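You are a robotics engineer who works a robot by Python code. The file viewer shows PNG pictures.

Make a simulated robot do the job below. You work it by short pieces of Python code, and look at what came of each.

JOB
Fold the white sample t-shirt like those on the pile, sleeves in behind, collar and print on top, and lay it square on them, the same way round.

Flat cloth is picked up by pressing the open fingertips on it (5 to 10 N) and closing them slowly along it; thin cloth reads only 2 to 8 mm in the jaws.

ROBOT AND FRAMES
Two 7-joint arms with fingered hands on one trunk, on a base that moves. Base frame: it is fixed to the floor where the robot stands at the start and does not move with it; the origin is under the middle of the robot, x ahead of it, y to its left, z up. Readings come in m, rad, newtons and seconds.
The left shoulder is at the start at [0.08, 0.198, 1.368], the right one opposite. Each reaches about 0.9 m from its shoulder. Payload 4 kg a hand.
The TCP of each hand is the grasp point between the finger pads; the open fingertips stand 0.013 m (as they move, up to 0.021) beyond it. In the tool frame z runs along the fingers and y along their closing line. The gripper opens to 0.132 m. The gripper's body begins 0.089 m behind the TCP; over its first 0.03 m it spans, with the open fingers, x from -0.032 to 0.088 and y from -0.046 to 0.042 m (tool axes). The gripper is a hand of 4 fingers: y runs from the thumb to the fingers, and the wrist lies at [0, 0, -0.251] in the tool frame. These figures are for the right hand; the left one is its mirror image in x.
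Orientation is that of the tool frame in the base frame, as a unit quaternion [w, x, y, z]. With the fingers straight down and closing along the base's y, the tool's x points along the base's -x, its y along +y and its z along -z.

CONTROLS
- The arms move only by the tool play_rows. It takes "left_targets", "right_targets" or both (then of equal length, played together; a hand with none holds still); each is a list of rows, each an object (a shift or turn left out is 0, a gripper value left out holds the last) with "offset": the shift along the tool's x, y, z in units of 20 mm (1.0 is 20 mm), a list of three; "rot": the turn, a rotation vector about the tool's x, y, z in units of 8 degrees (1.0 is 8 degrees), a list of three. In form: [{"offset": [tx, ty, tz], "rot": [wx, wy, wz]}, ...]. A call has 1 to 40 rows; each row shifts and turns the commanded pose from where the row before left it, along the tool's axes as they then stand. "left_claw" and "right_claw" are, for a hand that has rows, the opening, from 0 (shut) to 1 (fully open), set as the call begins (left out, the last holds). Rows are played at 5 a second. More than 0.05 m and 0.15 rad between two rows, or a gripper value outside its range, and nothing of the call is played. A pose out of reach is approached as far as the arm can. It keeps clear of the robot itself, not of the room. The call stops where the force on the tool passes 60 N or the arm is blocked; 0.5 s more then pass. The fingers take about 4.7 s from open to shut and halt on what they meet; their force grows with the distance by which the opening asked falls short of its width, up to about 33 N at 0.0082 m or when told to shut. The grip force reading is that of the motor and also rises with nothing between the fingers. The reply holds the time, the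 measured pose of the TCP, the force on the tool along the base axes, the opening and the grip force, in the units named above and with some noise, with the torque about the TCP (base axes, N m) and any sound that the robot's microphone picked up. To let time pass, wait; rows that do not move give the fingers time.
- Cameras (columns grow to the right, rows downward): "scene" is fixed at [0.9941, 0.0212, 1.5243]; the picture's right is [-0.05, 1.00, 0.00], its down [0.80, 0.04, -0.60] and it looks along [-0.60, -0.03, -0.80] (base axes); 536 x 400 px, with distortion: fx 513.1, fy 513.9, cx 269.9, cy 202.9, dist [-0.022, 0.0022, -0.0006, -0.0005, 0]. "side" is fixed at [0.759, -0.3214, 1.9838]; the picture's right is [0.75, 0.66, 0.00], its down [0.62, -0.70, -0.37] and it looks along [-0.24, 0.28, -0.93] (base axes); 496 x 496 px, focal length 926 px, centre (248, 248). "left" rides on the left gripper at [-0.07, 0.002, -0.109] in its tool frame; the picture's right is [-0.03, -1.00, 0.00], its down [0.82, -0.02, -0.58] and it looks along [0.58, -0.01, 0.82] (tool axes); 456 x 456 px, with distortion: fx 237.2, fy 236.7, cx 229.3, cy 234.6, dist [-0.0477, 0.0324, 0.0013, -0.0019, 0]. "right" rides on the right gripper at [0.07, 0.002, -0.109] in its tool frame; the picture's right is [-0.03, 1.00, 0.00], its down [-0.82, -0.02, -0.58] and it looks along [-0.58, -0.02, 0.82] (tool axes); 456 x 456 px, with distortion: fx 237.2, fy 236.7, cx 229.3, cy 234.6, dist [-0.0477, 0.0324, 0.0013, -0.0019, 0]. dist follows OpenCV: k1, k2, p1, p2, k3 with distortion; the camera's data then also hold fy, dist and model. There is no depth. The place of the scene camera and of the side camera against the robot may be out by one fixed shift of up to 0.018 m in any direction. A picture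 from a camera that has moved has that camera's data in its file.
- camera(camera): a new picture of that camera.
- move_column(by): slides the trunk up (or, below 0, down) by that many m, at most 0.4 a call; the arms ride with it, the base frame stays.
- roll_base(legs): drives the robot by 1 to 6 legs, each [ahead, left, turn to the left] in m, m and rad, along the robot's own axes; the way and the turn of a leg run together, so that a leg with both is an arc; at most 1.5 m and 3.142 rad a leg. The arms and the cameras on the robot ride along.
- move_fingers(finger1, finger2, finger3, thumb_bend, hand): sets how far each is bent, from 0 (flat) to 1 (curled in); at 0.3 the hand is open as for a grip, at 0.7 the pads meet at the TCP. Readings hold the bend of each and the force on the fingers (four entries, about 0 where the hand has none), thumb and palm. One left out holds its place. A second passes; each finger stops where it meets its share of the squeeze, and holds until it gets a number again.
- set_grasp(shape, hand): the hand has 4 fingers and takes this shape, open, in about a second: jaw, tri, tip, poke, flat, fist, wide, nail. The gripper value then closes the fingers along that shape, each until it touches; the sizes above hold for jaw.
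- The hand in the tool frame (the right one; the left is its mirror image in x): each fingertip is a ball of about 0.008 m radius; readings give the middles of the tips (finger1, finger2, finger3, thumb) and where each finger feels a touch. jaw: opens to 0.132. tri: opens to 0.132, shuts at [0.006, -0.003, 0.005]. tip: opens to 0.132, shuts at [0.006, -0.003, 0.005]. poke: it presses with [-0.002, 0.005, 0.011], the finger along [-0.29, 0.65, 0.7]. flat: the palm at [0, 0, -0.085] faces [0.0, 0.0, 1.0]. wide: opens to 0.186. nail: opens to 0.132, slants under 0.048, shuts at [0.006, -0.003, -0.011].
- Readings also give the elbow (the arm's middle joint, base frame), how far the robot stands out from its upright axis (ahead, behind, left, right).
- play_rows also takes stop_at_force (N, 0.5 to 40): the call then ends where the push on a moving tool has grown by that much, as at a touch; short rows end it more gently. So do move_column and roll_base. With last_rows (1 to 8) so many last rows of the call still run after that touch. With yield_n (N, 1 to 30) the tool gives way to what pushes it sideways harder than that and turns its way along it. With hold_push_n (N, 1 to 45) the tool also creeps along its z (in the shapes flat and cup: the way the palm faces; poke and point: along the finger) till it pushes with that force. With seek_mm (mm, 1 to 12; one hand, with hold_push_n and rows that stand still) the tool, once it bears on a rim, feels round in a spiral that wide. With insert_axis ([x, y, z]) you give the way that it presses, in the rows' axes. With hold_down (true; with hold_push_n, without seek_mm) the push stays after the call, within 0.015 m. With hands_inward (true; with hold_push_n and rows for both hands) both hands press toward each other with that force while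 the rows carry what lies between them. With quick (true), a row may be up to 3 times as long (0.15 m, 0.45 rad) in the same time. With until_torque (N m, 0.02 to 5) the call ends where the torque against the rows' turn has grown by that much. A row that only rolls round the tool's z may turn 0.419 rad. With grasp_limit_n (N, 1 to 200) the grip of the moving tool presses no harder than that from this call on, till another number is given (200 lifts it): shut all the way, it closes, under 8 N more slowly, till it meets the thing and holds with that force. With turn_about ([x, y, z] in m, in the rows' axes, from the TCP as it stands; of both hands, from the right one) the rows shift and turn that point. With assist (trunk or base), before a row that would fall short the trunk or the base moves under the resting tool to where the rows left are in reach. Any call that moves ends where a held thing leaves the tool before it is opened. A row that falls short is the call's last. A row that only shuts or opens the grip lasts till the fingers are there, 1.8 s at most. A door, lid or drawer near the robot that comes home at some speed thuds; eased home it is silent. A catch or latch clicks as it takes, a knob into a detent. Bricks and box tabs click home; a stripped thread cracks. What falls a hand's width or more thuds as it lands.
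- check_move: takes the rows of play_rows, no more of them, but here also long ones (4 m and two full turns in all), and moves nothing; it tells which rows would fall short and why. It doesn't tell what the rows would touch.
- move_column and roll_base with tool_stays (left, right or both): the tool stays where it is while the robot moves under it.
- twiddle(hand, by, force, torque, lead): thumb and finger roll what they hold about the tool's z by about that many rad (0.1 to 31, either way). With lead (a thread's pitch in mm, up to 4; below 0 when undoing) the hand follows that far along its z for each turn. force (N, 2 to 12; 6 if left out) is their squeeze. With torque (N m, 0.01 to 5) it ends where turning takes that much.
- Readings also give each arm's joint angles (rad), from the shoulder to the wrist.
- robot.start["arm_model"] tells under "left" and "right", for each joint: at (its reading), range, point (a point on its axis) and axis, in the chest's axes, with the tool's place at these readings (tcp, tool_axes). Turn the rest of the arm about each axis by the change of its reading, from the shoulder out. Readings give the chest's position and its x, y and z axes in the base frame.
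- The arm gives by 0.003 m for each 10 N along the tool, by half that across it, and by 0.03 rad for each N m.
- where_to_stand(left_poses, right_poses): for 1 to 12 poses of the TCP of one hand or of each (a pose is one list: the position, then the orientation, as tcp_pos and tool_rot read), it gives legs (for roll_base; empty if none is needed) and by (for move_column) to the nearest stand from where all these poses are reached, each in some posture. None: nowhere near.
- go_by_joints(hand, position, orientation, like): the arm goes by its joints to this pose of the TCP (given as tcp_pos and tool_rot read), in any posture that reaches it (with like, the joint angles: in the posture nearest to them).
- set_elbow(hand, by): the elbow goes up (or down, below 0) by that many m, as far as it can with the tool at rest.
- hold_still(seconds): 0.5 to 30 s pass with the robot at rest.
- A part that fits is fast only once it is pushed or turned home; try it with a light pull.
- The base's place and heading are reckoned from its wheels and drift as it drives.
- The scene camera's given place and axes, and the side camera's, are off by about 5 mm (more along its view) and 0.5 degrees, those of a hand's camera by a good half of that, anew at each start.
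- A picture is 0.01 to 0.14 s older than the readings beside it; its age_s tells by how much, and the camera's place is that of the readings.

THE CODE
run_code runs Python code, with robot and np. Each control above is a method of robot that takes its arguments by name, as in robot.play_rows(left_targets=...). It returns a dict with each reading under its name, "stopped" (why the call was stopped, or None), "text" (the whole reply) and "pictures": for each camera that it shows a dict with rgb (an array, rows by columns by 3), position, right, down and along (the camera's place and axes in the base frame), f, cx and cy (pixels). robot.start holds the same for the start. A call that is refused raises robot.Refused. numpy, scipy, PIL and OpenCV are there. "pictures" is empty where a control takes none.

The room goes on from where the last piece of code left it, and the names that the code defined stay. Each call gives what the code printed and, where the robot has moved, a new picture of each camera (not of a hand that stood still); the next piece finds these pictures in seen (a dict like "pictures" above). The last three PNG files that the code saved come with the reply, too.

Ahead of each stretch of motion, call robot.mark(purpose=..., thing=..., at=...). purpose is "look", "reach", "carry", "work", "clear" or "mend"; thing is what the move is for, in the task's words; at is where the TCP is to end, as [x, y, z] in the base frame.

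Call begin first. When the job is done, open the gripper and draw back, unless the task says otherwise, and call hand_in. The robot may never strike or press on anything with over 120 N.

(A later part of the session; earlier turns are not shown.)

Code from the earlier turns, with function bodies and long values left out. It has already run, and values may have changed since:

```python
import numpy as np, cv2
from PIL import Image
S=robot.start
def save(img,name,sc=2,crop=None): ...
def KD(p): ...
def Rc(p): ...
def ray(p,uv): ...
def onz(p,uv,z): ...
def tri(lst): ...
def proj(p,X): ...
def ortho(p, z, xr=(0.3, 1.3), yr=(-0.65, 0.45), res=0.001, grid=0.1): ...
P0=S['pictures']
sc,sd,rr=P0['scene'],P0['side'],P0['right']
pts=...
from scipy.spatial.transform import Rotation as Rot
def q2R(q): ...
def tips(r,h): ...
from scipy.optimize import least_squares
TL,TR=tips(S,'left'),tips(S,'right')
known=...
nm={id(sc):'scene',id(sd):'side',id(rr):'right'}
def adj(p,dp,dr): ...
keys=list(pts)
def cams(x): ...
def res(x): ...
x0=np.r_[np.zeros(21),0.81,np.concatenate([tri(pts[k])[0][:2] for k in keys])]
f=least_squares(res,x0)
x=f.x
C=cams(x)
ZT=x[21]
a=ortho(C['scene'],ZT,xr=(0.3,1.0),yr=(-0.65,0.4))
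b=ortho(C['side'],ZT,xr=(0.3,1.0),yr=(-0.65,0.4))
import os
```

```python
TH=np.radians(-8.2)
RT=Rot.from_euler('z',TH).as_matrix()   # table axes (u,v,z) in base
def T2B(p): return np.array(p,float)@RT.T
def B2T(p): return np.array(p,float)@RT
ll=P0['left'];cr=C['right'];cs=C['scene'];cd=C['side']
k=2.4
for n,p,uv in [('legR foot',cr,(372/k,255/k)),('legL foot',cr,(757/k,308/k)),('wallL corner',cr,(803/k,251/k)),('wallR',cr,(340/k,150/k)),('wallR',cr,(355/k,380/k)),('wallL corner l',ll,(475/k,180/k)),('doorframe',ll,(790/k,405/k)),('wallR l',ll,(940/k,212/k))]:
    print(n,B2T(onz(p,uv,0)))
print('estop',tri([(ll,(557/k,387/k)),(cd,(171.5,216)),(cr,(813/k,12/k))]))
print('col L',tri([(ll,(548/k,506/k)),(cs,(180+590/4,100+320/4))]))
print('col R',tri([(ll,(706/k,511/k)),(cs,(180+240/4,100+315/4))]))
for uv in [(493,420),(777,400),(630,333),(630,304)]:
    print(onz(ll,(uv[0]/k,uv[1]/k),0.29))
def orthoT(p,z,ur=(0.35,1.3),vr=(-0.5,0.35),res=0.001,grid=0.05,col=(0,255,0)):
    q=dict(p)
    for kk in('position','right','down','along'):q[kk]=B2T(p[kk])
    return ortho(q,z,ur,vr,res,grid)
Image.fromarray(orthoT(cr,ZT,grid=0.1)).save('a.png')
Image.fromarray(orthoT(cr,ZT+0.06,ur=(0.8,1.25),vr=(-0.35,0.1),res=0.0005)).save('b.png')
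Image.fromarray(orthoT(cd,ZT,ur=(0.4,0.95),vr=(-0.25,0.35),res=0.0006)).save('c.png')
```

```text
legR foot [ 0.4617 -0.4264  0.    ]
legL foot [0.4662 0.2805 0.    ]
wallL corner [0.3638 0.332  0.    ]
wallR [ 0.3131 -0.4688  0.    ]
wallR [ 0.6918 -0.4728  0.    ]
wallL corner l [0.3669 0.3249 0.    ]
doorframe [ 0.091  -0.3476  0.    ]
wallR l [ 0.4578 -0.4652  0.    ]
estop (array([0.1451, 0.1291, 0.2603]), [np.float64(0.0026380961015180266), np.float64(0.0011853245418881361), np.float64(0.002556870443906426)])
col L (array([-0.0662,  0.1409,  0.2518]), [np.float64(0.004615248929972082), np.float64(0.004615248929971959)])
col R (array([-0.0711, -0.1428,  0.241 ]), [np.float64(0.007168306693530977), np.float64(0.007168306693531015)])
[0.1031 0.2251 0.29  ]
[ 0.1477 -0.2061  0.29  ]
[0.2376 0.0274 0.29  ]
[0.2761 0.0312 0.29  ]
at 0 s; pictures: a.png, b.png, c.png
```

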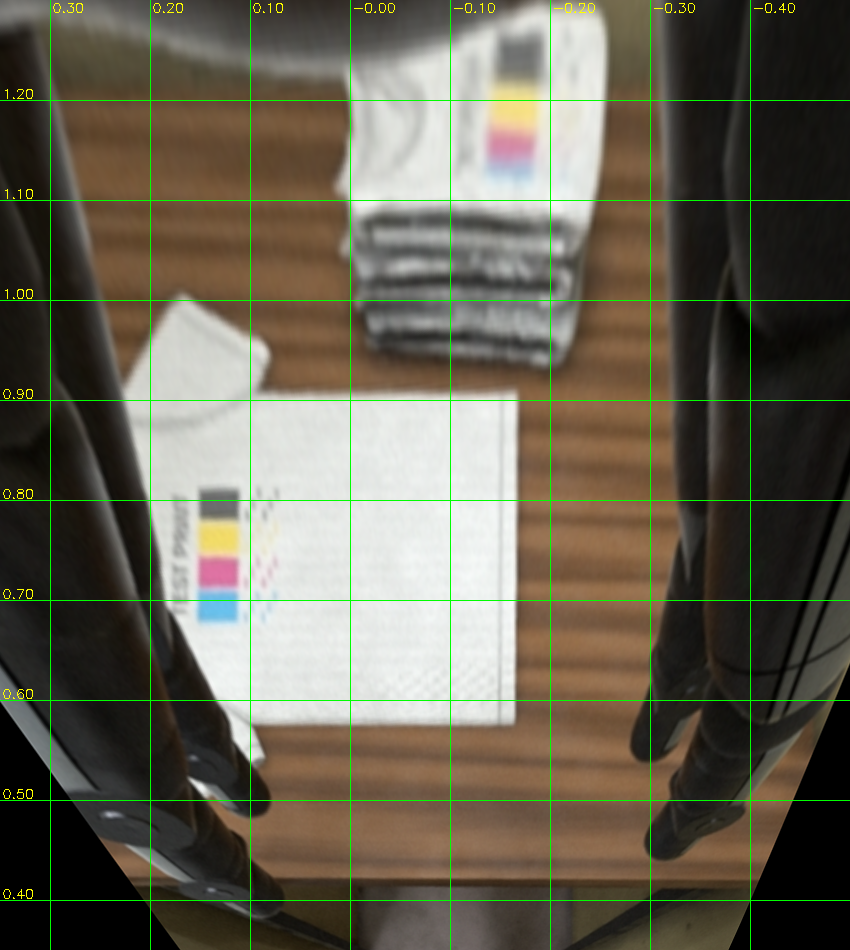

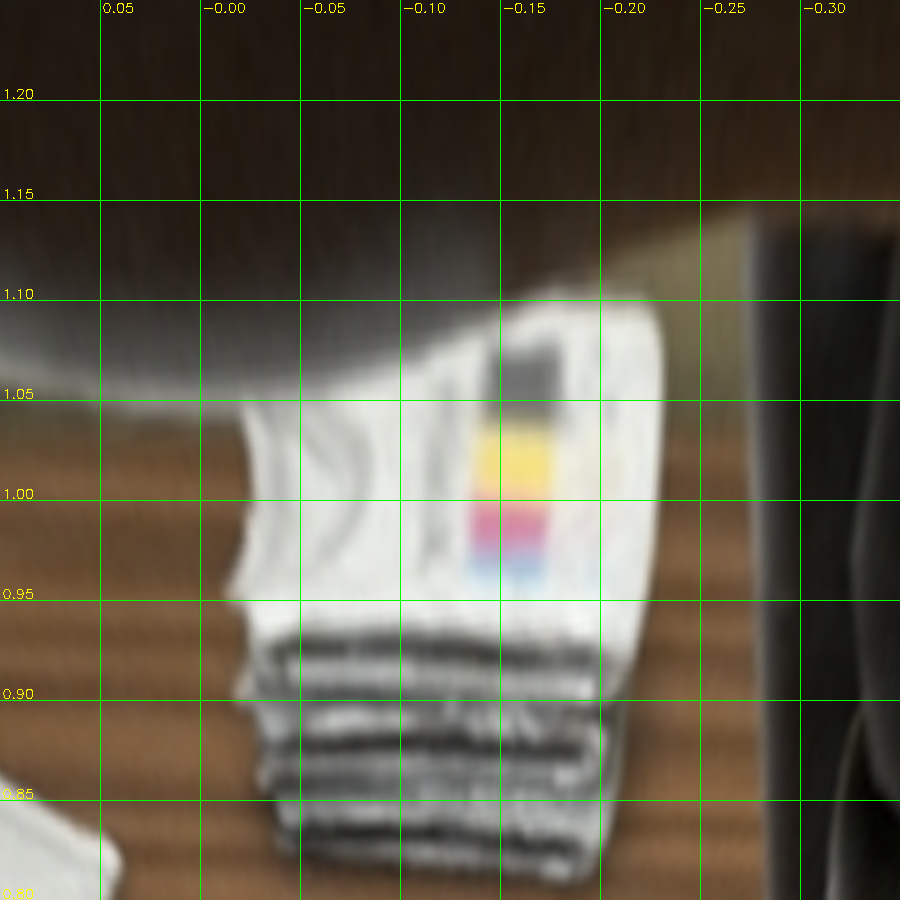

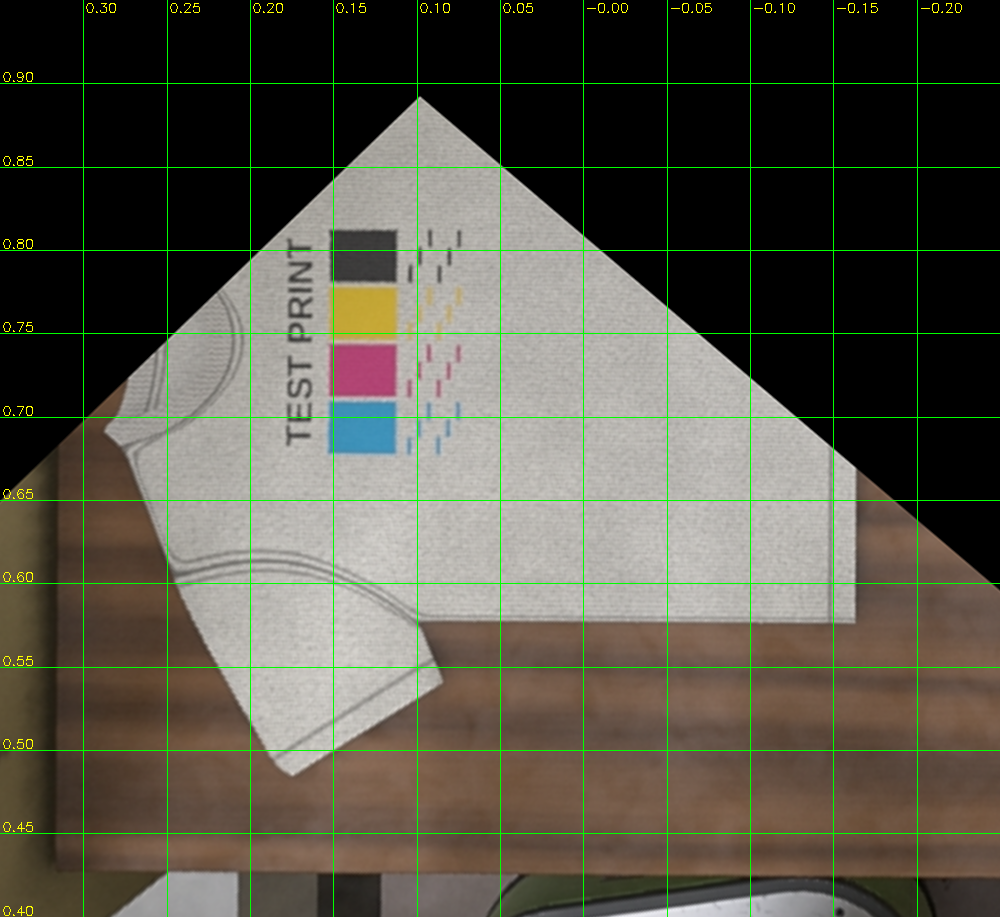

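```python
AM=S['arm_model']
def fk(h,q):
    m=AM[h];R=np.eye(3);t=np.zeros(3);P=[]
    for i in range(7):
        p=np.array(m['point'][i]);a=np.array(m['axis'][i]);a=a/np.linalg.norm(a)
        P.append(R@p+t)
        Ri=Rot.from_rotvec(a*(q[i]-m['at'][i])).as_matrix()
        t=t+R@(p-Ri@p);R=R@Ri
    return R@np.array(m['tcp'])+t,R@np.array(m['tool_axes']).T,np.array(P)
def ik(h,p,R,q0,w=0.002):
    rg=np.array(AM[h]['range']);q0=np.clip(q0,rg[:,0]+.011,rg[:,1]-.011)
    def r(q):
        pp,RR,_=fk(h,q)
        return np.r_[pp-p,0.2*Rot.from_matrix(RR@R.T).as_rotvec(),w*(q-q0)]
    f=least_squares(r,q0,bounds=(rg[:,0]+.01,rg[:,1]-.01))
    return f.x,np.linalg.norm(f.fun[:6])
def Rtool(yaw,tu=0,tv=0):
    # table frame. yaw 0: start orientation (x=-u,y=+v). tu>0: fingers point toward +u ; tv>0: fingers point toward +v
    R0=np.diag([-1.,1,-1])
    return Rot.from_euler('y',-tu,degrees=True).as_matrix()@Rot.from_euler('x',tv,degrees=True).as_matrix()@Rot.from_euler('z',yaw,degrees=True).as_matrix()@R0
print(Rtool(90,30))
def trypath(h,poses,ub,vb,zc,hd=0,q0=None,verbose=True):
    q=np.array(AM[h]['at']) if q0 is None else q0;Rb=Rot.from_euler('z',hd,degrees=True).as_matrix();out=[]
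    for p,R in poses:
        q,e=ik(h,Rb.T@(np.array(p)-[ub,vb,zc]),Rb.T@R,q);out.append((q,e))
        if verbose:print(h,np.round(p,3),q.round(2),'err %.4f'%e)
    return out
z0=ZT+0.012
for ub,zc in((0.2,1.37),(0.24,1.37)):
  print(ub,zc)
  for h,v in(('left',0.205),('right',-0.13)):
    poses=[((0.6,v,1.0),Rtool(45)),((0.657,v,z0),Rtool(90)),((0.74,v,z0+.17),Rtool(90)),((0.65,v,z0+.09),Rtool(90,25)),((0.57,v,z0+.01),Rtool(90,40)),((0.54,v,z0+.05),Rtool(90,35)),((0.73,v,z0),Rtool(90)),((0.56,v,z0+.17),Rtool(90)),((0.64,v,z0+.09),Rtool(90,-15)),((0.72,v,z0+.01),Rtool(90,-30)),((0.74,v,z0+.05),Rtool(90,-25))]
    trypath(h,poses,ub,-0.03,zc)
```

```text
[[-0.    -0.866  0.5  ]
 [-1.     0.     0.   ]
 [-0.    -0.5   -0.866]]
0.2 1.37
left [0.6   0.205 1.   ] [ 0.12 -0.68  1.44  1.3   1.85  2.85 -2.19] err 0.0000
left [0.657 0.205 0.836] [ 0.1  -0.26  0.78  1.2   2.41  2.13 -0.83] err 0.0001
left [0.74  0.205 1.006] [ 0.08 -0.02  1.22  0.76  2.1   2.57 -1.12] err 0.0000
left [0.65  0.205 0.926] [ 0.14 -0.69  0.93  1.68  2.64  1.79 -0.69] err 0.0001
left [0.57  0.205 0.846] [ 0.11 -0.55 -0.16  2.3   2.85  1.06 -0.37] err 0.0158
left [0.54  0.205 0.886] [ 0.21 -0.57 -0.21  2.51  2.85  1.36 -0.6 ] err 0.0084
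left [0.73  0.205 0.836] [ 0.08  0.43 -0.18  1.53  2.36  2.21 -0.87] err 0.0001
left [0.56  0.205 1.006] [ 0.13 -0.89  1.51  1.43  1.87  2.83 -1.4 ] err 0.0001
left [0.64  0.205 0.926] [ 0.09 -0.22  1.17  0.84  1.84  2.84 -1.37] err 0.0000
left [0.72  0.205 0.846] [ 0.07  0.9  -0.    0.38  2.3   2.25 -0.87] err 0.0005
left [0.74  0.205 0.886] [ 0.07  0.68  0.34  0.44  2.17  2.44 -1.01] err 0.0000
right [ 0.6  -0.13  1.  ] [-0.3  -0.7   1.55  1.15  2.02  2.67 -0.05] err 0.0000
right [ 0.657 -0.13   0.836] [-0.25 -0.33  1.06  0.9   2.49  1.99 -0.4 ] err 0.0000
right [ 0.74  -0.13   1.006] [-0.21 -0.02  1.37  0.53  2.23  2.4  -0.7 ] err 0.0000
right [ 0.65  -0.13   0.926] [-0.35 -0.76  1.13  1.48  2.46  1.74 -0.19] err 0.0001
right [ 0.57  -0.13   0.846] [-0.65 -0.98  0.77  1.68  2.34  1.11  0.53] err 0.0001
right [ 0.54  -0.13   0.886] [-0.7  -1.12  0.89  1.82  2.35  1.33  0.42] err 0.0000
right [ 0.73  -0.13   0.836] [-0.21  0.05  0.74  0.82  2.49  1.98 -0.44] err 0.0001
right [ 0.56  -0.13   1.006] [-0.33 -0.93  1.65  1.27  2.04  2.65 -0.77] err 0.0001
right [ 0.64  -0.13   0.926] [-0.23 -0.2   1.25  0.69  2.09  2.66 -0.87] err 0.0000
right [ 0.72  -0.13   0.846] [-0.17  1.04 -0.15  0.33  2.49  2.14 -0.58] err 0.0022
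right [ 0.74  -0.13   0.886] [-0.17  0.75  0.27  0.41  2.32  2.38 -0.72] err 0.0001
0.24 1.37
left [0.6   0.205 1.   ] [ 0.13 -0.86  1.46  1.46  1.85  2.85 -2.21] err 0.0000
left [0.657 0.205 0.836] [ 0.11 -0.41  0.81  1.33  2.39  2.15 -0.86] err 0.0001
left [0.74  0.205 1.006] [ 0.09 -0.24  1.38  0.84  2.06  2.62 -1.17] err 0.0001
left [0.65  0.205 0.926] [ 0.17 -0.86  0.97  1.77  2.68  1.74 -0.7 ] err 0.0001
left [0.57  0.205 0.846] [ 0.09 -0.69 -0.15  2.34  2.85  0.96 -0.3 ] err 0.0189
left [0.54  0.205 0.886] [ 0.2  -0.72 -0.19  2.56  2.85  1.25 -0.54] err 0.0145
left [0.73  0.205 0.836] [ 0.09  0.26 -0.09  1.65  2.3   2.3  -0.93] err 0.0001
left [0.56  0.205 1.006] [ 0.15 -1.05  1.48  1.63  1.87  2.84 -1.43] err 0.0001
left [0.64  0.205 0.926] [ 0.1  -0.43  1.3   0.93  1.83  2.85 -1.39] err 0.0000
left [0.72  0.205 0.846] [ 0.07  0.47  0.43  0.52  2.09  2.54 -1.09] err 0.0001
left [0.74  0.205 0.886] [ 0.07  0.38  0.64  0.53  2.01  2.64 -1.17] err 0.0000
right [ 0.6  -0.13  1.  ] [-0.33 -0.89  1.58  1.31  2.01  2.68 -0.01] err 0.0000
right [ 0.657 -0.13   0.836] [-0.28 -0.5   1.11  1.03  2.48  2.   -0.38] err 0.0000
right [ 0.74  -0.13   1.006] [-0.23 -0.24  1.52  0.63  2.19  2.45 -0.72] err 0.0000
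right [ 0.65  -0.13   0.926] [-0.41 -0.92  1.16  1.59  2.45  1.71 -0.12] err 0.0001
right [ 0.57  -0.13   0.846] [-0.83 -1.08  0.78  1.73  2.22  1.17  0.73] err 0.0001
right [ 0.54  -0.13   0.886] [-0.91 -1.14  0.76  1.95  2.23  1.43  0.59] err 0.0000
right [ 0.73  -0.13   0.836] [-0.23 -0.11  0.78  1.    2.45  2.06 -0.46] err 0.0001
right [ 0.56  -0.13   1.006] [-0.39 -1.11  1.64  1.46  2.05  2.64 -0.71] err 0.0001
right [ 0.64  -0.13   0.926] [-0.25 -0.41  1.37  0.8   2.07  2.69 -0.87] err 0.0000
right [ 0.72  -0.13   0.846] [-0.18  0.52  0.46  0.4   2.31  2.42 -0.74] err 0.0001
right [ 0.74  -0.13   0.886] [-0.18  0.42  0.67  0.42  2.23  2.52 -0.8 ] err 0.0000
at 0 s; pictures: none, as the robot has not moved
```

```python
from scipy.spatial.transform import Slerp
LAST=dict(S)
def cur(h,r=None):
    r=r or LAST
    return B2T(r[h+'_tcp_pos']),RT.T@q2R(r[h+'_tool_rot'])
def torows(p,R,poses):
    rows=[]
    for p2,R2 in poses:
        p2=np.array(p2,float)
        rows.append({'offset':[float(a) for a in R.T@(p2-p)/0.02],'rot':[float(a) for a in Rot.from_matrix(R.T@R2).as_rotvec()/np.radians(8)]})
        p,R=p2,R2
    return rows
def basepose(r=None):
    r=r or LAST;x,y,a=r['robot x, y, heading'];b=B2T([x,y,0]);return b[0],b[1],np.degrees(a-TH),r['chest position'][2]
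def virt(poses,ub,vb,hd,zc):
    u0,v0,h0,z0_=basepose();Rd=Rot.from_euler('z',h0-hd,degrees=True).as_matrix()
    return [(Rd@(np.array(p)-[ub,vb,zc])+[u0,v0,z0_],Rd@R) for p,R in poses]
def chk(L=None,Rr=None,stand=None):
    kw={}
    for h,ps in(('left',L),('right',Rr)):
        if ps is not None:
            if stand:ps=virt(ps,*stand)
            kw[h+'_targets']=torows(*cur(h),ps)
    try: return robot.check_move(**kw)
    except robot.Refused as e: return {'text':'REFUSED '+str(e)}
def foldposes(v,t1=35,t2=-30):
    return [((0.6,v,1.0),Rtool(45)),((0.657,v,z0),Rtool(90)),((0.74,v,z0+.17),Rtool(90)),((0.65,v,z0+.09),Rtool(90,t1*.6)),((0.57,v,z0+.01),Rtool(90,t1)),((0.54,v,z0+.05),Rtool(90,t1)),((0.73,v,z0),Rtool(90)),((0.56,v,z0+.17),Rtool(90)),((0.64,v,z0+.09),Rtool(90,t2/2)),((0.72,v,z0+.01),Rtool(90,t2)),((0.74,v,z0+.05),Rtool(90,t2))]
print(basepose())
r=chk(foldposes(.205),foldposes(-.13),(0.2,-0.03,0,1.37));print(r)
for st in [(0.2,-0.03,0,1.32),(0.16,-0.05,0,1.3),(0.2,-0.06,0,1.3)]:
    print(st,chk(foldposes(.205),foldposes(-.13),st)['text'])
```

```text
(np.float64(-0.0015283156569764161), np.float64(0.0007900957237200726), np.float64(8.142704220486916), 1.3701)
{'stopped': None, 'text': "left hand would fall short: row 5, 6, 7, 8 (row 5: the arm would meet the robot's body; short by 0.047 m and 0.105 rad; another posture of the arm reaches the last pose; with assist the robot looks for a place from which the rows are in reach)\nleft fingertips at the last pose, as now bent (base frame): [[0.472, 0.254, 0.918], [0.472, 0.218, 0.918], [0.6, 0.218, 0.844], [0.6, 0.254, 0.844]]\nright fingertips at the last pose, as now bent (base frame): [[0.472, -0.117, 0.918], [0.472, -0.081, 0.918], [0.6, -0.082, 0.844], [0.6, -0.118, 0.844]]", 'left hand would fall short':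 "row 5, 6, 7, 8 (row 5: the arm would meet the robot's body; short by 0.047 m and 0.105 rad; another posture of the arm reaches the last pose; with assist the robot looks for a place from which the rows are in reach)", 'left fingertips at the last pose, as now bent (base frame)': [[0.472, 0.254, 0.918], [0.472, 0.218, 0.918], [0.6, 0.218, 0.844], [0.6, 0.254, 0.844]], 'right fingertips at the last pose, as now bent (base frame)': [[0.472, -0.117, 0.918], [0.472, -0.081, 0.918], [0.6, -0.082, 0.844], [0.6, -0.118, 0.844]], 'pictures': {}}
(0.2, -0.03, 0, 1.32) left hand would fall short: row 1, 5, 6, 8, 9 (row 1: joint 3, 6 at its end (1 is at the shoulder); short by 0.061 m and 0.454 rad; another posture of the arm reaches the last pose; with assist the robot looks for a place from which the rows are in reach)
right hand would fall short: row 1, 8, 9 (row 1: joint 3, 6 at its end (1 is at the shoulder); short by 0.064 m and 0.541 rad; another posture of the arm reaches the last pose; with assist the robot looks for a place from which the rows are in reach)
left fingertips at the last pose, as now bent (base frame): [[0.472, 0.254, 0.968], [0.472, 0.218, 0.968], [0.6, 0.218, 0.894], [0.6, 0.254, 0.894]]
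right fingertips at the last pose, as now bent (base frame): [[0.472, -0.117, 0.968], [0.472, -0.081, 0.968], [0.6, -0.082, 0.894], [0.6, -0.118, 0.894]]
(0.16, -0.05, 0, 1.3) left hand would fall short: row 1, 6, 8, 9, 10, 11 (row 1: joint 3, 6 at its end (1 is at the shoulder); short by 0.11 m and 0.593 rad; the last pose is in reach with the trunk moved by -0.05 m; with assist the robot looks for a place from which the rows are in reach)
right hand would fall short: row 1, 8, 9, 10, 11 (row 1: joint 3, 6 at its end (1 is at the shoulder); short by 0.113 m and 0.628 rad; the last pose is in reach with the trunk moved by -0.1 m; with assist the robot looks for a place from which the rows are in reach)
left fingertips at the last pose, as now bent (base frame): [[0.512, 0.274, 0.988], [0.512, 0.238, 0.988], [0.64, 0.238, 0.914], [0.64, 0.274, 0.914]]
right fingertips at the last pose, as now bent (base frame): [[0.512, -0.098, 0.988], [0.512, -0.062, 0.988], [0.64, -0.062, 0.914], [0.64, -0.098, 0.914]]
(0.2, -0.06, 0, 1.3) left hand would fall short: row 1, 2, 5, 6, 8, 9 (row 1: joint 3, 6 at its end (1 is at the shoulder); short by 0.111 m and 0.628 rad; another posture of the arm reaches the last pose; with assist the robot looks for a place from which the rows are in reach)
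right hand would fall short: row 1, 2, 8, 9 (row 1: joint 3, 6 at its end (1 is at the shoulder); short by 0.102 m and 0.628 rad; another posture of the arm reaches the last pose; with assist the robot looks for a place from which the rows are in reach)
left fingertips at the last pose, as now bent (base frame): [[0.472, 0.284, 0.988], [0.472, 0.248, 0.988], [0.6, 0.248, 0.914], [0.6, 0.284, 0.914]]
right fingertips at the last pose, as now bent (base frame): [[0.472, -0.087, 0.988], [0.472, -0.051, 0.988], [0.6, -0.052, 0.914], [0.6, -0.088, 0.914]]
at 0 s; pictures: scene, side
```

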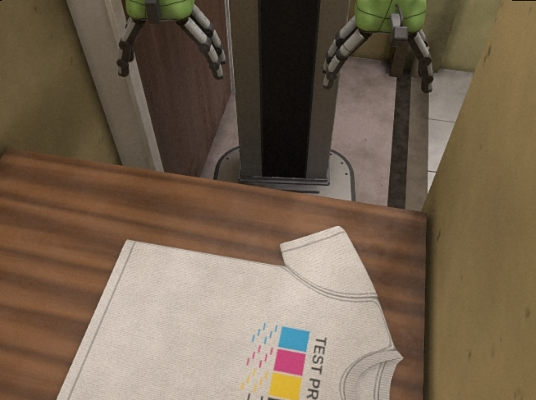

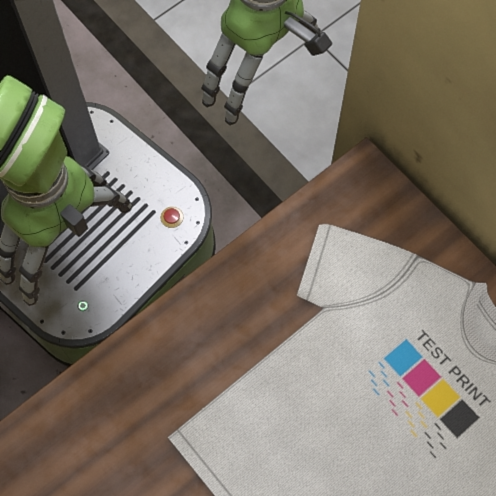

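```python
def fp(v,t1,t2,ue=0.58):
    uf=ue+0.155
    return [((0.62,v,0.97),Rtool(45)),((0.657,v,z0+.03),Rtool(90)),((0.657,v,z0),Rtool(90)),((0.68,v,z0+.08),Rtool(90)),((ue+.165,v,z0+.175),Rtool(90,5)),((ue+.08,v,z0+.10),Rtool(90,t1*.7)),((ue,v,z0+.01),Rtool(90,t1)),((ue-.03,v,z0+.04),Rtool(90,t1)),((ue+.05,v,z0+.07),Rtool(90,t1/2)),((uf,v,z0+.03),Rtool(90)),((uf,v,z0),Rtool(90)),((uf-.07,v,z0+.1),Rtool(90)),((ue-.02,v,z0+.175),Rtool(90,5)),((ue+.06,v,z0+.09),Rtool(90,t2/2)),((uf,v,z0+.01),Rtool(90,t2)),((uf+.03,v,z0+.04),Rtool(90,t2))]
import re
def short(r): return ' | '.join(l[:150] for l in r['text'].split('\n') if 'fingertips' not in l)
for st in [(0.2,-0.03,0,1.37),(0.17,-0.03,0,1.37),(0.17,-0.07,0,1.37),(0.2,-0.07,0,1.37),(0.2,-0.07,0,1.40),(0.2,-0.0,0,1.37)]:
  for t1,t2 in((35,-30),(25,-20)):
    print(st,t1,t2,short(chk(fp(.205,t1,t2),fp(-.13,t1,t2),st)))
```

```text
(0.2, -0.03, 0, 1.37) 35 -30 left hand would fall short: row 7, 8, 9, 13, 15, 16 (row 7: the arm would meet the robot's body; short by 0.04 m and 0.052 rad; the last pose is in re | right hand would fall short: row 15, 16 (row 15: the arm is stretched; short by 0.01 m and 0.017 rad; the last pose is in reach with the trunk moved b
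(0.2, -0.03, 0, 1.37) 25 -20 left hand would fall short: row 8, 13 (row 8: the arm would meet the robot's body; short by 0.042 m and 0.0 rad; another posture of the arm reaches th
(0.17, -0.03, 0, 1.37) 35 -30 left hand would fall short: row 7, 8, 13, 15, 16 (row 7: joint 5 at its end (1 is at the shoulder); short by 0.016 m and 0.017 rad; the last pose is i | right hand would fall short: row 15, 16 (row 15: the arm is stretched; short by 0.028 m and 0.052 rad; no clear posture reaches the last pose from her
(0.17, -0.03, 0, 1.37) 25 -20 left hand would fall short: row 13, 16 (row 13: the arm would meet the robot's body; short by 0.011 m and 0.0 rad; the last pose is in reach with the  | right hand would fall short: row 16 (row 16: the arm is stretched; short by 0.031 m and 0.0 rad; the last pose is in reach with the trunk moved by -0.
(0.17, -0.07, 0, 1.37) 35 -30 left hand would fall short: row 7, 8, 15, 16 (row 7: joint 5 at its end (1 is at the shoulder); short by 0.037 m and 0.052 rad; the last pose is in re | right hand would fall short: row 15, 16 (row 15: the arm is stretched; short by 0.033 m and 0.07 rad; no clear posture reaches the last pose from here
(0.17, -0.07, 0, 1.37) 25 -20 left hand would fall short: row 16 (row 16: the arm is stretched; short by 0.022 m and 0.0 rad; the last pose is in reach with the trunk moved by -0.0 | right hand would fall short: row 15, 16 (row 15: the arm is stretched; short by 0.005 m and 0.0 rad; the last pose is in reach with the trunk moved by
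(0.2, -0.07, 0, 1.37) 35 -30 left hand would fall short: row 7, 8, 13, 15, 16 (row 7: joint 5 at its end (1 is at the shoulder); short by 0.045 m and 0.07 rad; the last pose is in | right hand would fall short: row 15, 16 (row 15: the arm is stretched; short by 0.016 m and 0.035 rad; the last pose is in reach with the trunk moved 
(0.2, -0.07, 0, 1.37) 25 -20 left hand would fall short: row 8, 13 (row 8: the arm would meet the robot's body; short by 0.019 m and 0.0 rad; another posture of the arm reaches th
(0.2, -0.07, 0, 1.4) 35 -30 left hand would fall short: row 7, 8, 15, 16 (row 7: joint 5 at its end (1 is at the shoulder); short by 0.058 m and 0.105 rad; the last pose is in re | right hand would fall short: row 15, 16 (row 15: the arm is stretched; short by 0.026 m and 0.052 rad; the last pose is in reach with the trunk moved 
(0.2, -0.07, 0, 1.4) 25 -20 left hand would fall short: row 8 (row 8: the arm would meet the robot's body; short by 0.02 m and 0.0 rad; another posture of the arm reaches the las | right hand would fall short: row 16 (row 16: the arm is stretched; short by 0.011 m and 0.0 rad; the last pose is in reach with the trunk moved by -0.
(0.2, -0.0, 0, 1.37) 35 -30 left hand would fall short: row 15, 16 (row 15: the arm is stretched; short by 0.005 m and 0.017 rad; the last pose is in reach with the trunk moved b | right hand would fall short: row 15, 16 (row 15: the arm is stretched; short by 0.008 m and 0.017 rad; the last pose is in reach with the trunk moved 
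(0.2, -0.0, 0, 1.37) 25 -20 every row is in reach
at 0 s; pictures: scene, side
```

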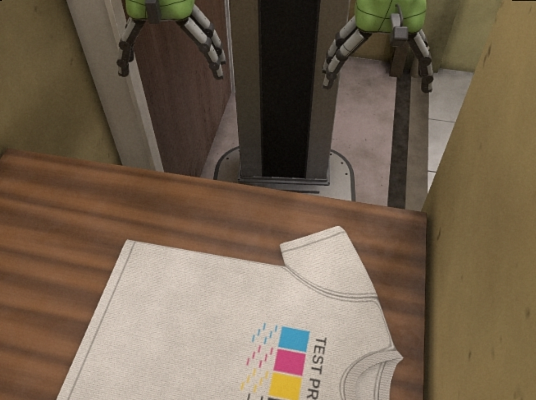

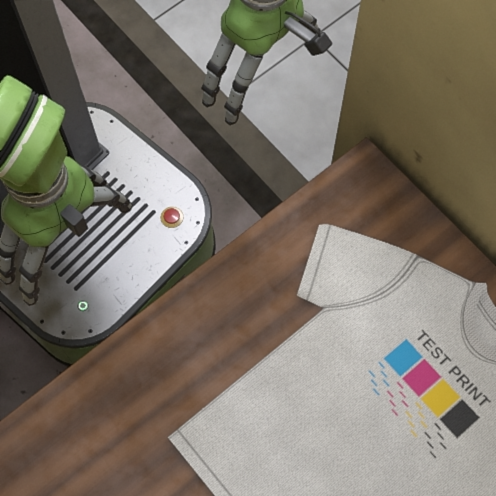

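```python
def short(r,n=170): return ' | '.join(l[:n].replace(' hand would fall short','').replace(' (1 is at the shoulder)','') for l in r['text'].split('\n') if 'fingertips' not in l)
def step3(far,tn,tf,st,d=0.12,mode='pick'):
    # yaw for natural / reversed
    if far=='right': yl,yr=180,180
    else: yl,yr=0,0
    out={}
    for h,y in(('left',yl),('right',yr)):
        isf=(h==far);t=tf if isf else tn;s=(d/2 if isf else -d/2);sg=1 if h=='left' else -1
        if mode=='pick':
            ps=[((0.62,0.05+sg*.17,0.95),Rtool(y/2)),((0.66+s,0.05+sg*.1,z0+.05),Rtool(y,t)),((0.66+s,0.05,z0),Rtool(y,t)),((0.70+s,0.05,z0+.12),Rtool(y,t))]
        else:
            ps=[((0.85,-0.06+sg*.17,1.0),Rtool(y/2)),((1.025+s,-0.0+sg*.1,1.1),Rtool(y,t)),((1.025+s,0.0,1.12),Rtool(y,t)),((1.025+s,-0.11,1.01),Rtool(y,t,10)),((1.025+s,-0.21,0.905),Rtool(y,t,20))]
        out[h]=ps
    return short(chk(out['left'],out['right'],st),110)
for far in('right','left'):
  for tn,tf in((0,0),(15,0),(25,0)):
    print(far,tn,tf,'PICK',step3(far,tn,tf,(0.2,-0.015,0,1.37)))
    print(far,tn,tf,'PLACE',step3(far,tn,tf,(0.43,-0.05,0,1.40),mode='place'))
```

```text
right 0 0 PICK left: row 3, 4 (row 3: the arm would meet the other arm; short by 0.02 m and 0.0 rad; an | right: row 3, 4 (row 3: the arm would meet the other arm; short by 0.011 m and 0.0 rad; 
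right 0 0 PLACE left: row 3, 5 (row 3: the arm would meet the other arm; short by 0.013 m and 0.0 rad; t | right: row 3, 5 (row 3: the arm would meet the other arm; short by 0.013 m and 0.0 rad; 
right 15 0 PICK every row is in reach
right 15 0 PLACE left: row 3, 4, 5 (row 3: the arm would meet the other arm; short by 0.01 m and 0.0 rad; | right: row 5 (row 5: joint 5 at its end; short by 0.009 m and 0.0
right 25 0 PICK every row is in reach
right 25 0 PLACE left: row 4, 5 (row 4: the arm would meet the other arm; short by 0.147 m and 0.175 rad; | right: row 5 (row 5: joint 5 at its end; short by 0.009 m and 0.0
left 0 0 PICK left: row 3, 4 (row 3: the arm would meet the other arm; short by 0.025 m and 0.0 rad; a | right: row 3, 4 (row 3: the arm would meet the other arm; short by 0.033 m and 0.0 rad; 
left 0 0 PLACE left: row 3, 4, 5 (row 3: the arm would meet the other arm; short by 0.03 m and 0.0 rad; | right: row 3, 4 (row 3: the arm would meet the other arm; short by 0.023 m and 0.0 rad; 
left 15 0 PICK left: row 3 (row 3: the arm would meet the other arm; short by 0.014 m and 0.0 rad; anot | right: row 3 (row 3: the arm would meet the other arm; short by 0.014 m and 0.0 rad; ano
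left 15 0 PLACE left: row 3, 4, 5 (row 3: the arm would meet the other arm; short by 0.013 m and 0.0 rad | right: row 3 (row 3: the arm would meet the other arm; short by 0.013 m and 0.0 rad; ano
left 25 0 PICK left: row 3, 4 (row 3: the arm would meet the other arm; short by 0.012 m and 0.0 rad; a | right: row 3, 4 (row 3: the arm would meet the other arm; short by 0.025 m and 0.0 rad; 
left 25 0 PLACE left: row 3, 4, 5 (row 3: the arm would meet the other arm; short by 0.011 m and 0.0 rad | right: row 3, 4, 5 (row 3: the arm would meet the other arm; short by 0.02 m and 0.0 rad
at 0 s; pictures: scene, side
```

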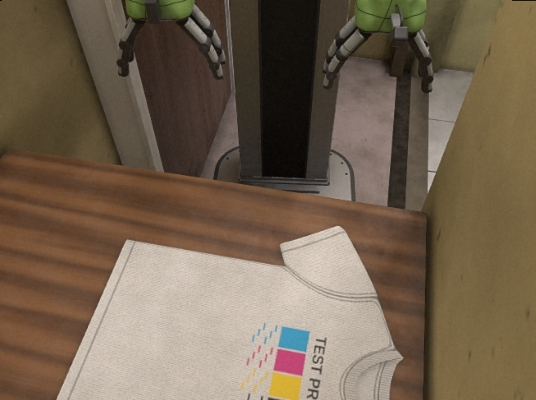

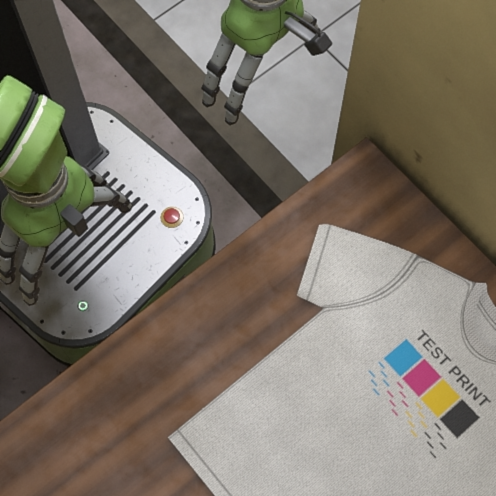

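```python
def place(tn,tf,st,d=0.12,tvl=0,tvr=20):
    out={}
    for h in('left','right'):
        isf=(h=='right');t=tf if isf else tn;s=(d/2 if isf else -d/2);sg=1 if h=='left' else -1;y=180;tv=tvr if isf else tvl
        out[h]=[((0.85,-0.06+sg*.17,1.0),Rtool(y/2)),((1.025+s,-0.0+sg*.1,1.1),Rtool(y,t)),((1.025+s,0.0,1.11),Rtool(y,t)),((1.025+s,-0.11,1.01),Rtool(y,t,tv/2)),((1.025+s,-0.21,0.905),Rtool(y,t,tv))]
    return short(chk(out['left'],out['right'],st),110)
for st in[(0.43,-0.12,0,1.40),(0.42,-0.12,15,1.40),(0.42,-0.10,25,1.40),(0.42,-0.12,15,1.35)]:
  for tn,tf,tvl,tvr in((10,-5,0,15),(15,0,0,15),(15,0,15,15),(10,0,0,0)):
    print(st,tn,tf,tvl,tvr,place(tn,tf,st,0.12,tvl,tvr))
```

```text
(0.43, -0.12, 0, 1.4) 10 -5 0 15 left: row 5 (row 5: the arm would meet the other arm; short by 0.064 m and 0.0 rad; anot | right: row 3, 4 (row 3: the arm is stretched; short by 0.064 m and 0.0 rad; another post
(0.43, -0.12, 0, 1.4) 15 0 0 15 left: row 5 (row 5: the arm would meet the other arm; short by 0.038 m and 0.0 rad; anot | right: row 3 (row 3: the arm is stretched; short by 0.018 m and 0.0 rad; another posture
(0.43, -0.12, 0, 1.4) 15 0 15 15 left: row 4, 5 (row 4: the arm would meet the other arm; short by 0.102 m and 0.087 rad; | right: row 3 (row 3: the arm is stretched; short by 0.018 m and 0.0 rad; another posture
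(0.43, -0.12, 0, 1.4) 10 0 0 0 left: row 4, 5 (row 4: the arm would meet the other arm; short by 0.121 m and 0.0 rad; a | right: row 3 (row 3: the arm is stretched; short by 0.018 m and 0.0 rad; another posture
(0.42, -0.12, 15, 1.4) 10 -5 0 15 left: row 5 (row 5: the arm would meet the other arm; short by 0.064 m and 0.0 rad; the 
(0.42, -0.12, 15, 1.4) 15 0 0 15 left: row 5 (row 5: the arm would meet the other arm; short by 0.088 m and 0.0 rad; the 
(0.42, -0.12, 15, 1.4) 15 0 15 15 left: row 4, 5 (row 4: the arm would meet the other arm; short by 0.08 m and 0.07 rad; t
(0.42, -0.12, 15, 1.4) 10 0 0 0 left: row 4, 5 (row 4: the arm would meet the other arm; short by 0.138 m and 0.0 rad; t
(0.42, -0.1, 25, 1.4) 10 -5 0 15 left: row 4, 5 (row 4: the arm would meet the other arm; short by 0.113 m and 0.0 rad; t | right: row 1, 2, 3 (row 1: the arm would meet the robot's body; short by 0.08 m and 0.68
(0.42, -0.1, 25, 1.4) 15 0 0 15 left: row 4, 5 (row 4: the arm would meet the other arm; short by 0.078 m and 0.0 rad; t | right: row 1, 2 (row 1: the arm would meet the robot's body; short by 0.08 m and 0.681 r
(0.42, -0.1, 25, 1.4) 15 0 15 15 left: row 4, 5 (row 4: the arm would meet the other arm; short by 0.138 m and 0.122 rad; | right: row 1, 2 (row 1: the arm would meet the robot's body; short by 0.08 m and 0.681 r
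(0.42, -0.1, 25, 1.4) 10 0 0 0 left: row 3, 4, 5 (row 3: the arm would meet the other arm; short by 0.007 m and 0.0 rad | right: row 1, 2 (row 1: the arm would meet the robot's body; short by 0.08 m and 0.681 r
(0.42, -0.12, 15, 1.35) 10 -5 0 15 left: row 5 (row 5: the arm would meet the other arm; short by 0.039 m and 0.0 rad; the 
(0.42, -0.12, 15, 1.35) 15 0 0 15 left: row 5 (row 5: the arm would meet the other arm; short by 0.038 m and 0.0 rad; the 
(0.42, -0.12, 15, 1.35) 15 0 15 15 left: row 4, 5 (row 4: the arm would meet the other arm; short by 0.081 m and 0.07 rad; 
(0.42, -0.12, 15, 1.35) 10 0 0 0 left: row 4, 5 (row 4: the arm would meet the other arm; short by 0.139 m and 0.0 rad; t
at 0 s; pictures: scene, side
```

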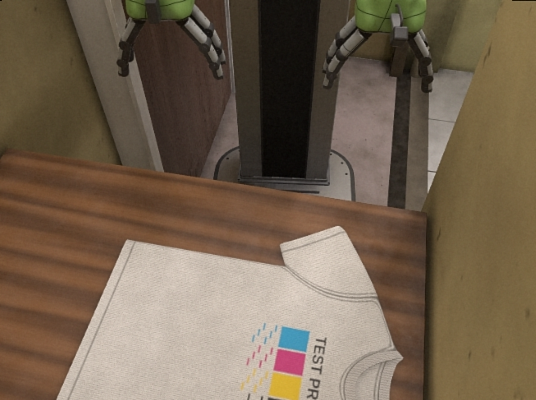

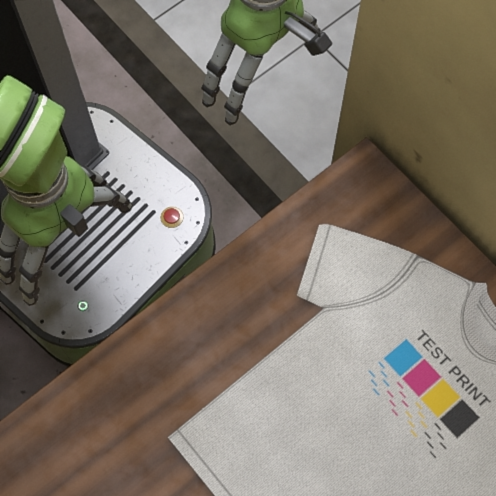

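```python
def place(far,tn,tf,st,d=0.12,tvl=(0,0),tvr=(0,20)):
    out={}
    for h in('left','right'):
        isf=(h==far);t=tf if isf else tn;s=(d/2 if isf else -d/2);sg=1 if h=='left' else -1;y=180 if far=='right' else 0;tv=tvr if h=='right' else tvl
        out[h]=[((0.9,-0.06+sg*.17,1.0),Rtool(y/2)),((1.025+s,-0.0+sg*.1,1.1),Rtool(y,t,tv[0])),((1.025+s,0.0,1.11),Rtool(y,t,tv[0])),((1.025+s,-0.11,1.01),Rtool(y,t,(tv[0]+tv[1])/2)),((1.025+s,-0.21,0.905),Rtool(y,t,tv[1]))]
    return short(chk(out['left'],out['right'],st),100)
for st in[(0.44,-0.12,5,1.38),(0.44,-0.06,5,1.38)]:
  for tn,tf,tvl,tvr in((10,0,(0,0),(10,30)),(10,0,(0,-10),(10,25)),(0,0,(-5,-5),(15,30))):
    print('R',st,tn,tf,tvl,tvr,place('right',tn,tf,st,0.12,tvl,tvr))
for st in[(0.44,-0.02,-5,1.38),(0.43,-0.02,-15,1.38),(0.43,-0.06,-15,1.36)]:
  for tn,tf,tvl,tvr in((10,0,(0,0),(15,25)),(0,0,(-10,0),(20,25)),(10,0,(0,10),(20,30))):
    print('L',st,tn,tf,tvl,tvr,place('left',tn,tf,st,0.12,tvl,tvr))
```

```text
R (0.44, -0.12, 5, 1.38) 10 0 (0, 0) (10, 30) right: row 5 (row 5: joint 5 at its end; short by 0.049
R (0.44, -0.12, 5, 1.38) 10 0 (0, -10) (10, 25) right: row 5 (row 5: joint 5 at its end; short by 0.011
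R (0.44, -0.12, 5, 1.38) 0 0 (-5, -5) (15, 30) right: row 5 (row 5: joint 5 at its end; short by 0.056
R (0.44, -0.06, 5, 1.38) 10 0 (0, 0) (10, 30) right: row 5 (row 5: joint 5 at its end; short by 0.034
R (0.44, -0.06, 5, 1.38) 10 0 (0, -10) (10, 25) every row is in reach
R (0.44, -0.06, 5, 1.38) 0 0 (-5, -5) (15, 30) right: row 5 (row 5: joint 5 at its end; short by 0.037
L (0.44, -0.02, -5, 1.38) 10 0 (0, 0) (15, 25) left: row 5 (row 5: the arm is stretched; short by 0.096 m and 0.0 rad; no cle
L (0.44, -0.02, -5, 1.38) 0 0 (-10, 0) (20, 25) left: row 5 (row 5: the arm is stretched; short by 0.084 m and 0.052 rad; no c
L (0.44, -0.02, -5, 1.38) 10 0 (0, 10) (20, 30) left: row 5 (row 5: the arm is stretched; short by 0.12 m and 0.07 rad; no cle | right: row 5 (row 5: joint 5 at its end; short by 0.017
L (0.43, -0.02, -15, 1.38) 10 0 (0, 0) (15, 25) left: row 5 (row 5: the arm is stretched; short by 0.043 m and 0.0 rad; the la
L (0.43, -0.02, -15, 1.38) 0 0 (-10, 0) (20, 25) left: row 5 (row 5: the arm is stretched; short by 0.041 m and 0.017 rad; the 
L (0.43, -0.02, -15, 1.38) 10 0 (0, 10) (20, 30) left: row 5 (row 5: the arm is stretched; short by 0.073 m and 0.052 rad; no c | right: row 5 (row 5: joint 5 at its end; short by 0.049
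L (0.43, -0.06, -15, 1.36) 10 0 (0, 0) (15, 25) left: row 1, 2, 3 (row 1: the arm would meet the robot's body; short by 0.056 
L (0.43, -0.06, -15, 1.36) 0 0 (-10, 0) (20, 25) left: row 1, 2, 3 (row 1: the arm would meet the robot's body; short by 0.056 
L (0.43, -0.06, -15, 1.36) 10 0 (0, 10) (20, 30) left: row 1, 2, 3, 5 (row 1: the arm would meet the robot's body; short by 0.0 | right: row 5 (row 5: joint 5 at its end; short by 0.037
at 0 s; pictures: scene, side
```

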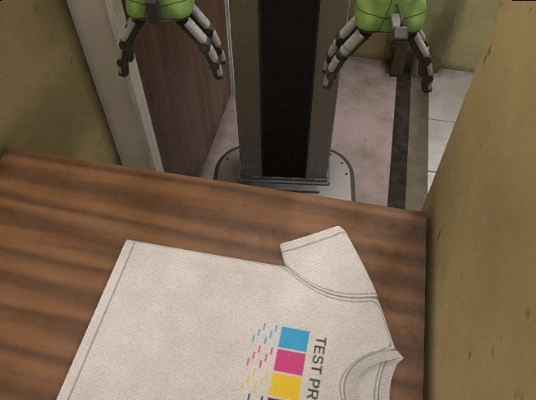

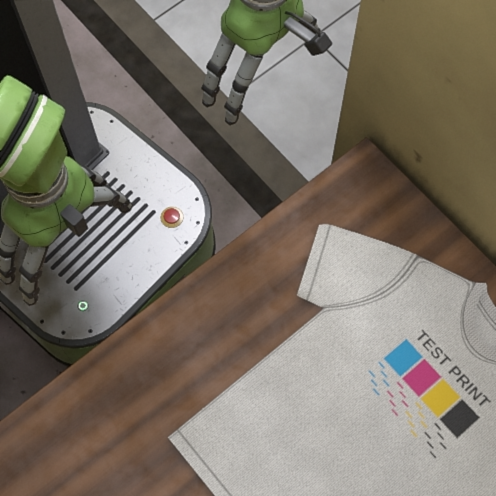

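```python
def legto(u,v,hd):
    u0,v0,h0,_=basepose();a=np.radians(hd-h0);m=np.radians(h0)+a/2
    d=np.array([u-u0,v-v0]);c,s=np.cos(m),np.sin(m);k=1 if abs(a)<1e-6 else (a/2)/np.sin(a/2)
    return [float(k*(c*d[0]+s*d[1])),float(k*(-s*d[0]+c*d[1])),float(a)]
def brief(r):
    global LAST
    LAST=r
    print('t',r['time_s'],'stopped',r['stopped'],'base',np.round(basepose(r),4))
    for h in('left','right'):
        if h+'_tcp_pos' in r:
            p,R=cur(h,r);print(h,p,'z-axis',R[:,2].round(3),'x-axis',R[:,0].round(3),'F',r[h+'_ft_force'],'w',r[h+'_width'],'grip',r[h+'_finger_force'],r.get(h+'_finger forces'))
leg=legto(0.2,-0.018,0);print(leg)
robot.mark(purpose='reach',thing='white sample t-shirt',at=[float(a) for a in T2B([0.547,-0.191,1.02])])
r=robot.roll_base(legs=[leg]);brief(r);print(r['text'])
```

```text
[0.19985381241640285, -0.03307875908138896, -0.142116998663535]
t 2.4 stopped None base [ 0.2014 -0.0206  0.0067  1.3701]
left [0.5618 0.1238 1.0207] z-axis [ 0.  0. -1.] x-axis [-1.     0.001  0.   ] F [0.1, -0.4, 0.9] w 0.1319 grip 0.0 [0.0, 0.0, 0.1, 0.0, 0.1, 0.0]
right [ 0.5473 -0.1926  1.0208] z-axis [-0.002  0.002 -1.   ] x-axis [-1.     0.003  0.002] F [-0.5, 0.0, -0.1] w 0.1319 grip 0.0 [0.0, 0.0, 0.0, 0.1, 0.1, 0.0]
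time_s: 2.4
left_tcp_pos: [0.5737, 0.0424, 1.0207]
left_tool_rot: [0.0, 0.072, 0.997, 0.0]
left_ft_force: [0.1, -0.4, 0.9]
left_torque: [0.0, 0.0, 0.09]
left_width: 0.1319
left_finger_force: 0.0
left_shape: jaw
left_bend: [0.3, 0.3, 0.3, 0.3]
left_finger forces: [0.0, 0.0, 0.1, 0.0, 0.1, 0.0]
left_fingertips: [[-0.0183, 0.0738, 0.0049], [0.0178, 0.0739, 0.0047], [0.018, -0.0742, 0.0053], [-0.0181, -0.0738, 0.0052]]
left_joint angles: [-0.192, -0.949, 1.635, 1.358, 1.908, 2.796, -2.613]
left_elbow: [0.302, 0.138, 1.163]
right_tcp_pos: [0.5142, -0.2687, 1.0208]
right_tool_rot: [-0.001, 0.073, 0.997, 0.001]
right_ft_force: [-0.5, 0.0, -0.1]
right_torque: [0.02, -0.15, 0.03]
right_width: 0.1319
right_finger_force: 0.0
right_shape: jaw
right_bend: [0.3, 0.3, 0.3, 0.3]
right_finger forces: [0.0, 0.0, 0.0, 0.1, 0.1, 0.0]
right_fingertips: [[0.0182, 0.074, 0.0051], [-0.0185, 0.0746, 0.0052], [-0.0179, -0.0739, 0.0054], [0.018, -0.074, 0.0046]]
right_joint angles: [-0.089, -1.005, 1.599, 1.466, 1.85, 2.859, 0.368]
right_elbow: [0.229, -0.253, 1.159]
trunk travel left (down, up): [-0.777, 0.063]
robot x, y, heading: [0.1964, -0.0491, -0.143]
stands out: [0.46, 0.28, 0.29, 0.28]
chest position: [0.1961, -0.047, 1.3701]
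chest axes: [[0.9895, -0.1443, 0.0001], [0.1443, 0.9895, 0.0], [-0.0001, 0.0, 1.0]]
at 2 s; pictures: scene, right, left, side
```

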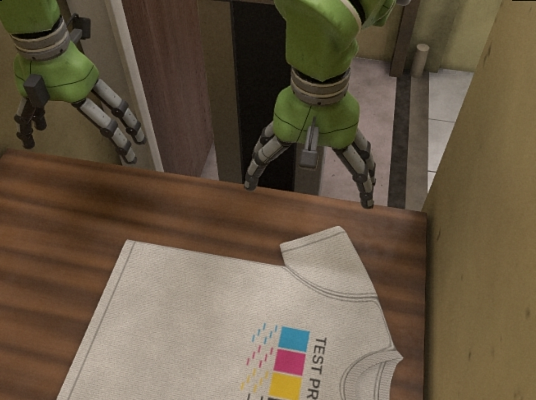

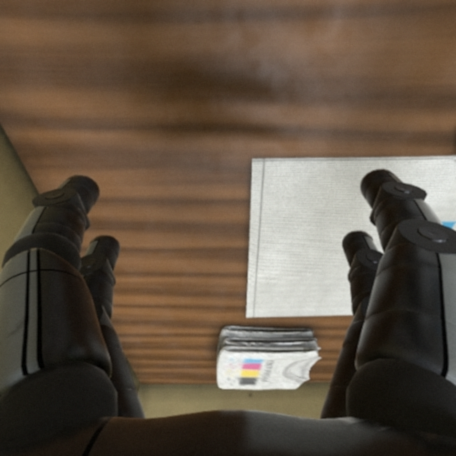

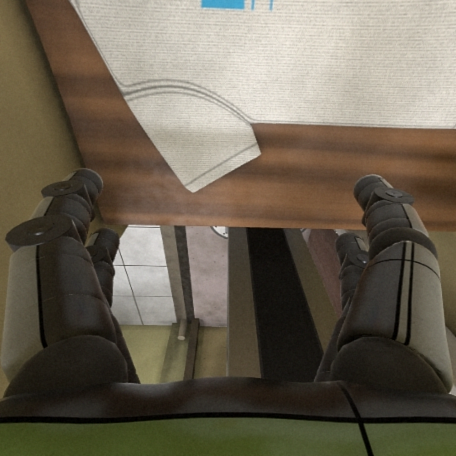

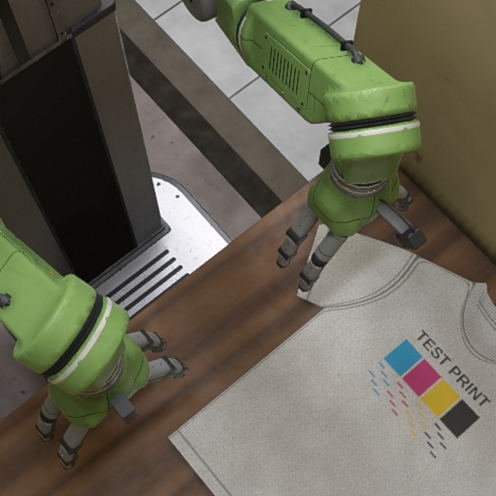

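```python
def avgpic(cam,n=6):
    ps=[robot.camera(camera=cam)['pictures'][cam] for i in range(n)]
    p=dict(ps[-1]);p['rgb']=np.clip(np.mean([q['rgb'].astype(float) for q in ps],0),0,255).astype(np.uint8)
    for k in('position','right','down','along'):p[k]=np.mean([q[k] for q in ps],0)
    return p
r1=avgpic('right',5);l1=avgpic('left',2)
save(r1['rgb'],'a.png',9,(205,305,335,400))
save(rr['rgb'],'b.png',9,(145,345,275,425))
Image.fromarray(np.hstack([orthoT(l1,ZT,ur=(0.4,0.8),vr=(-0.25,0.36),res=0.0008),orthoT(r1,ZT,ur=(0.55,0.95),vr=(-0.3,0.2),res=0.0008)])).save('c.png')
```

```text
at 2 s; pictures: a.png, b.png, c.png
```

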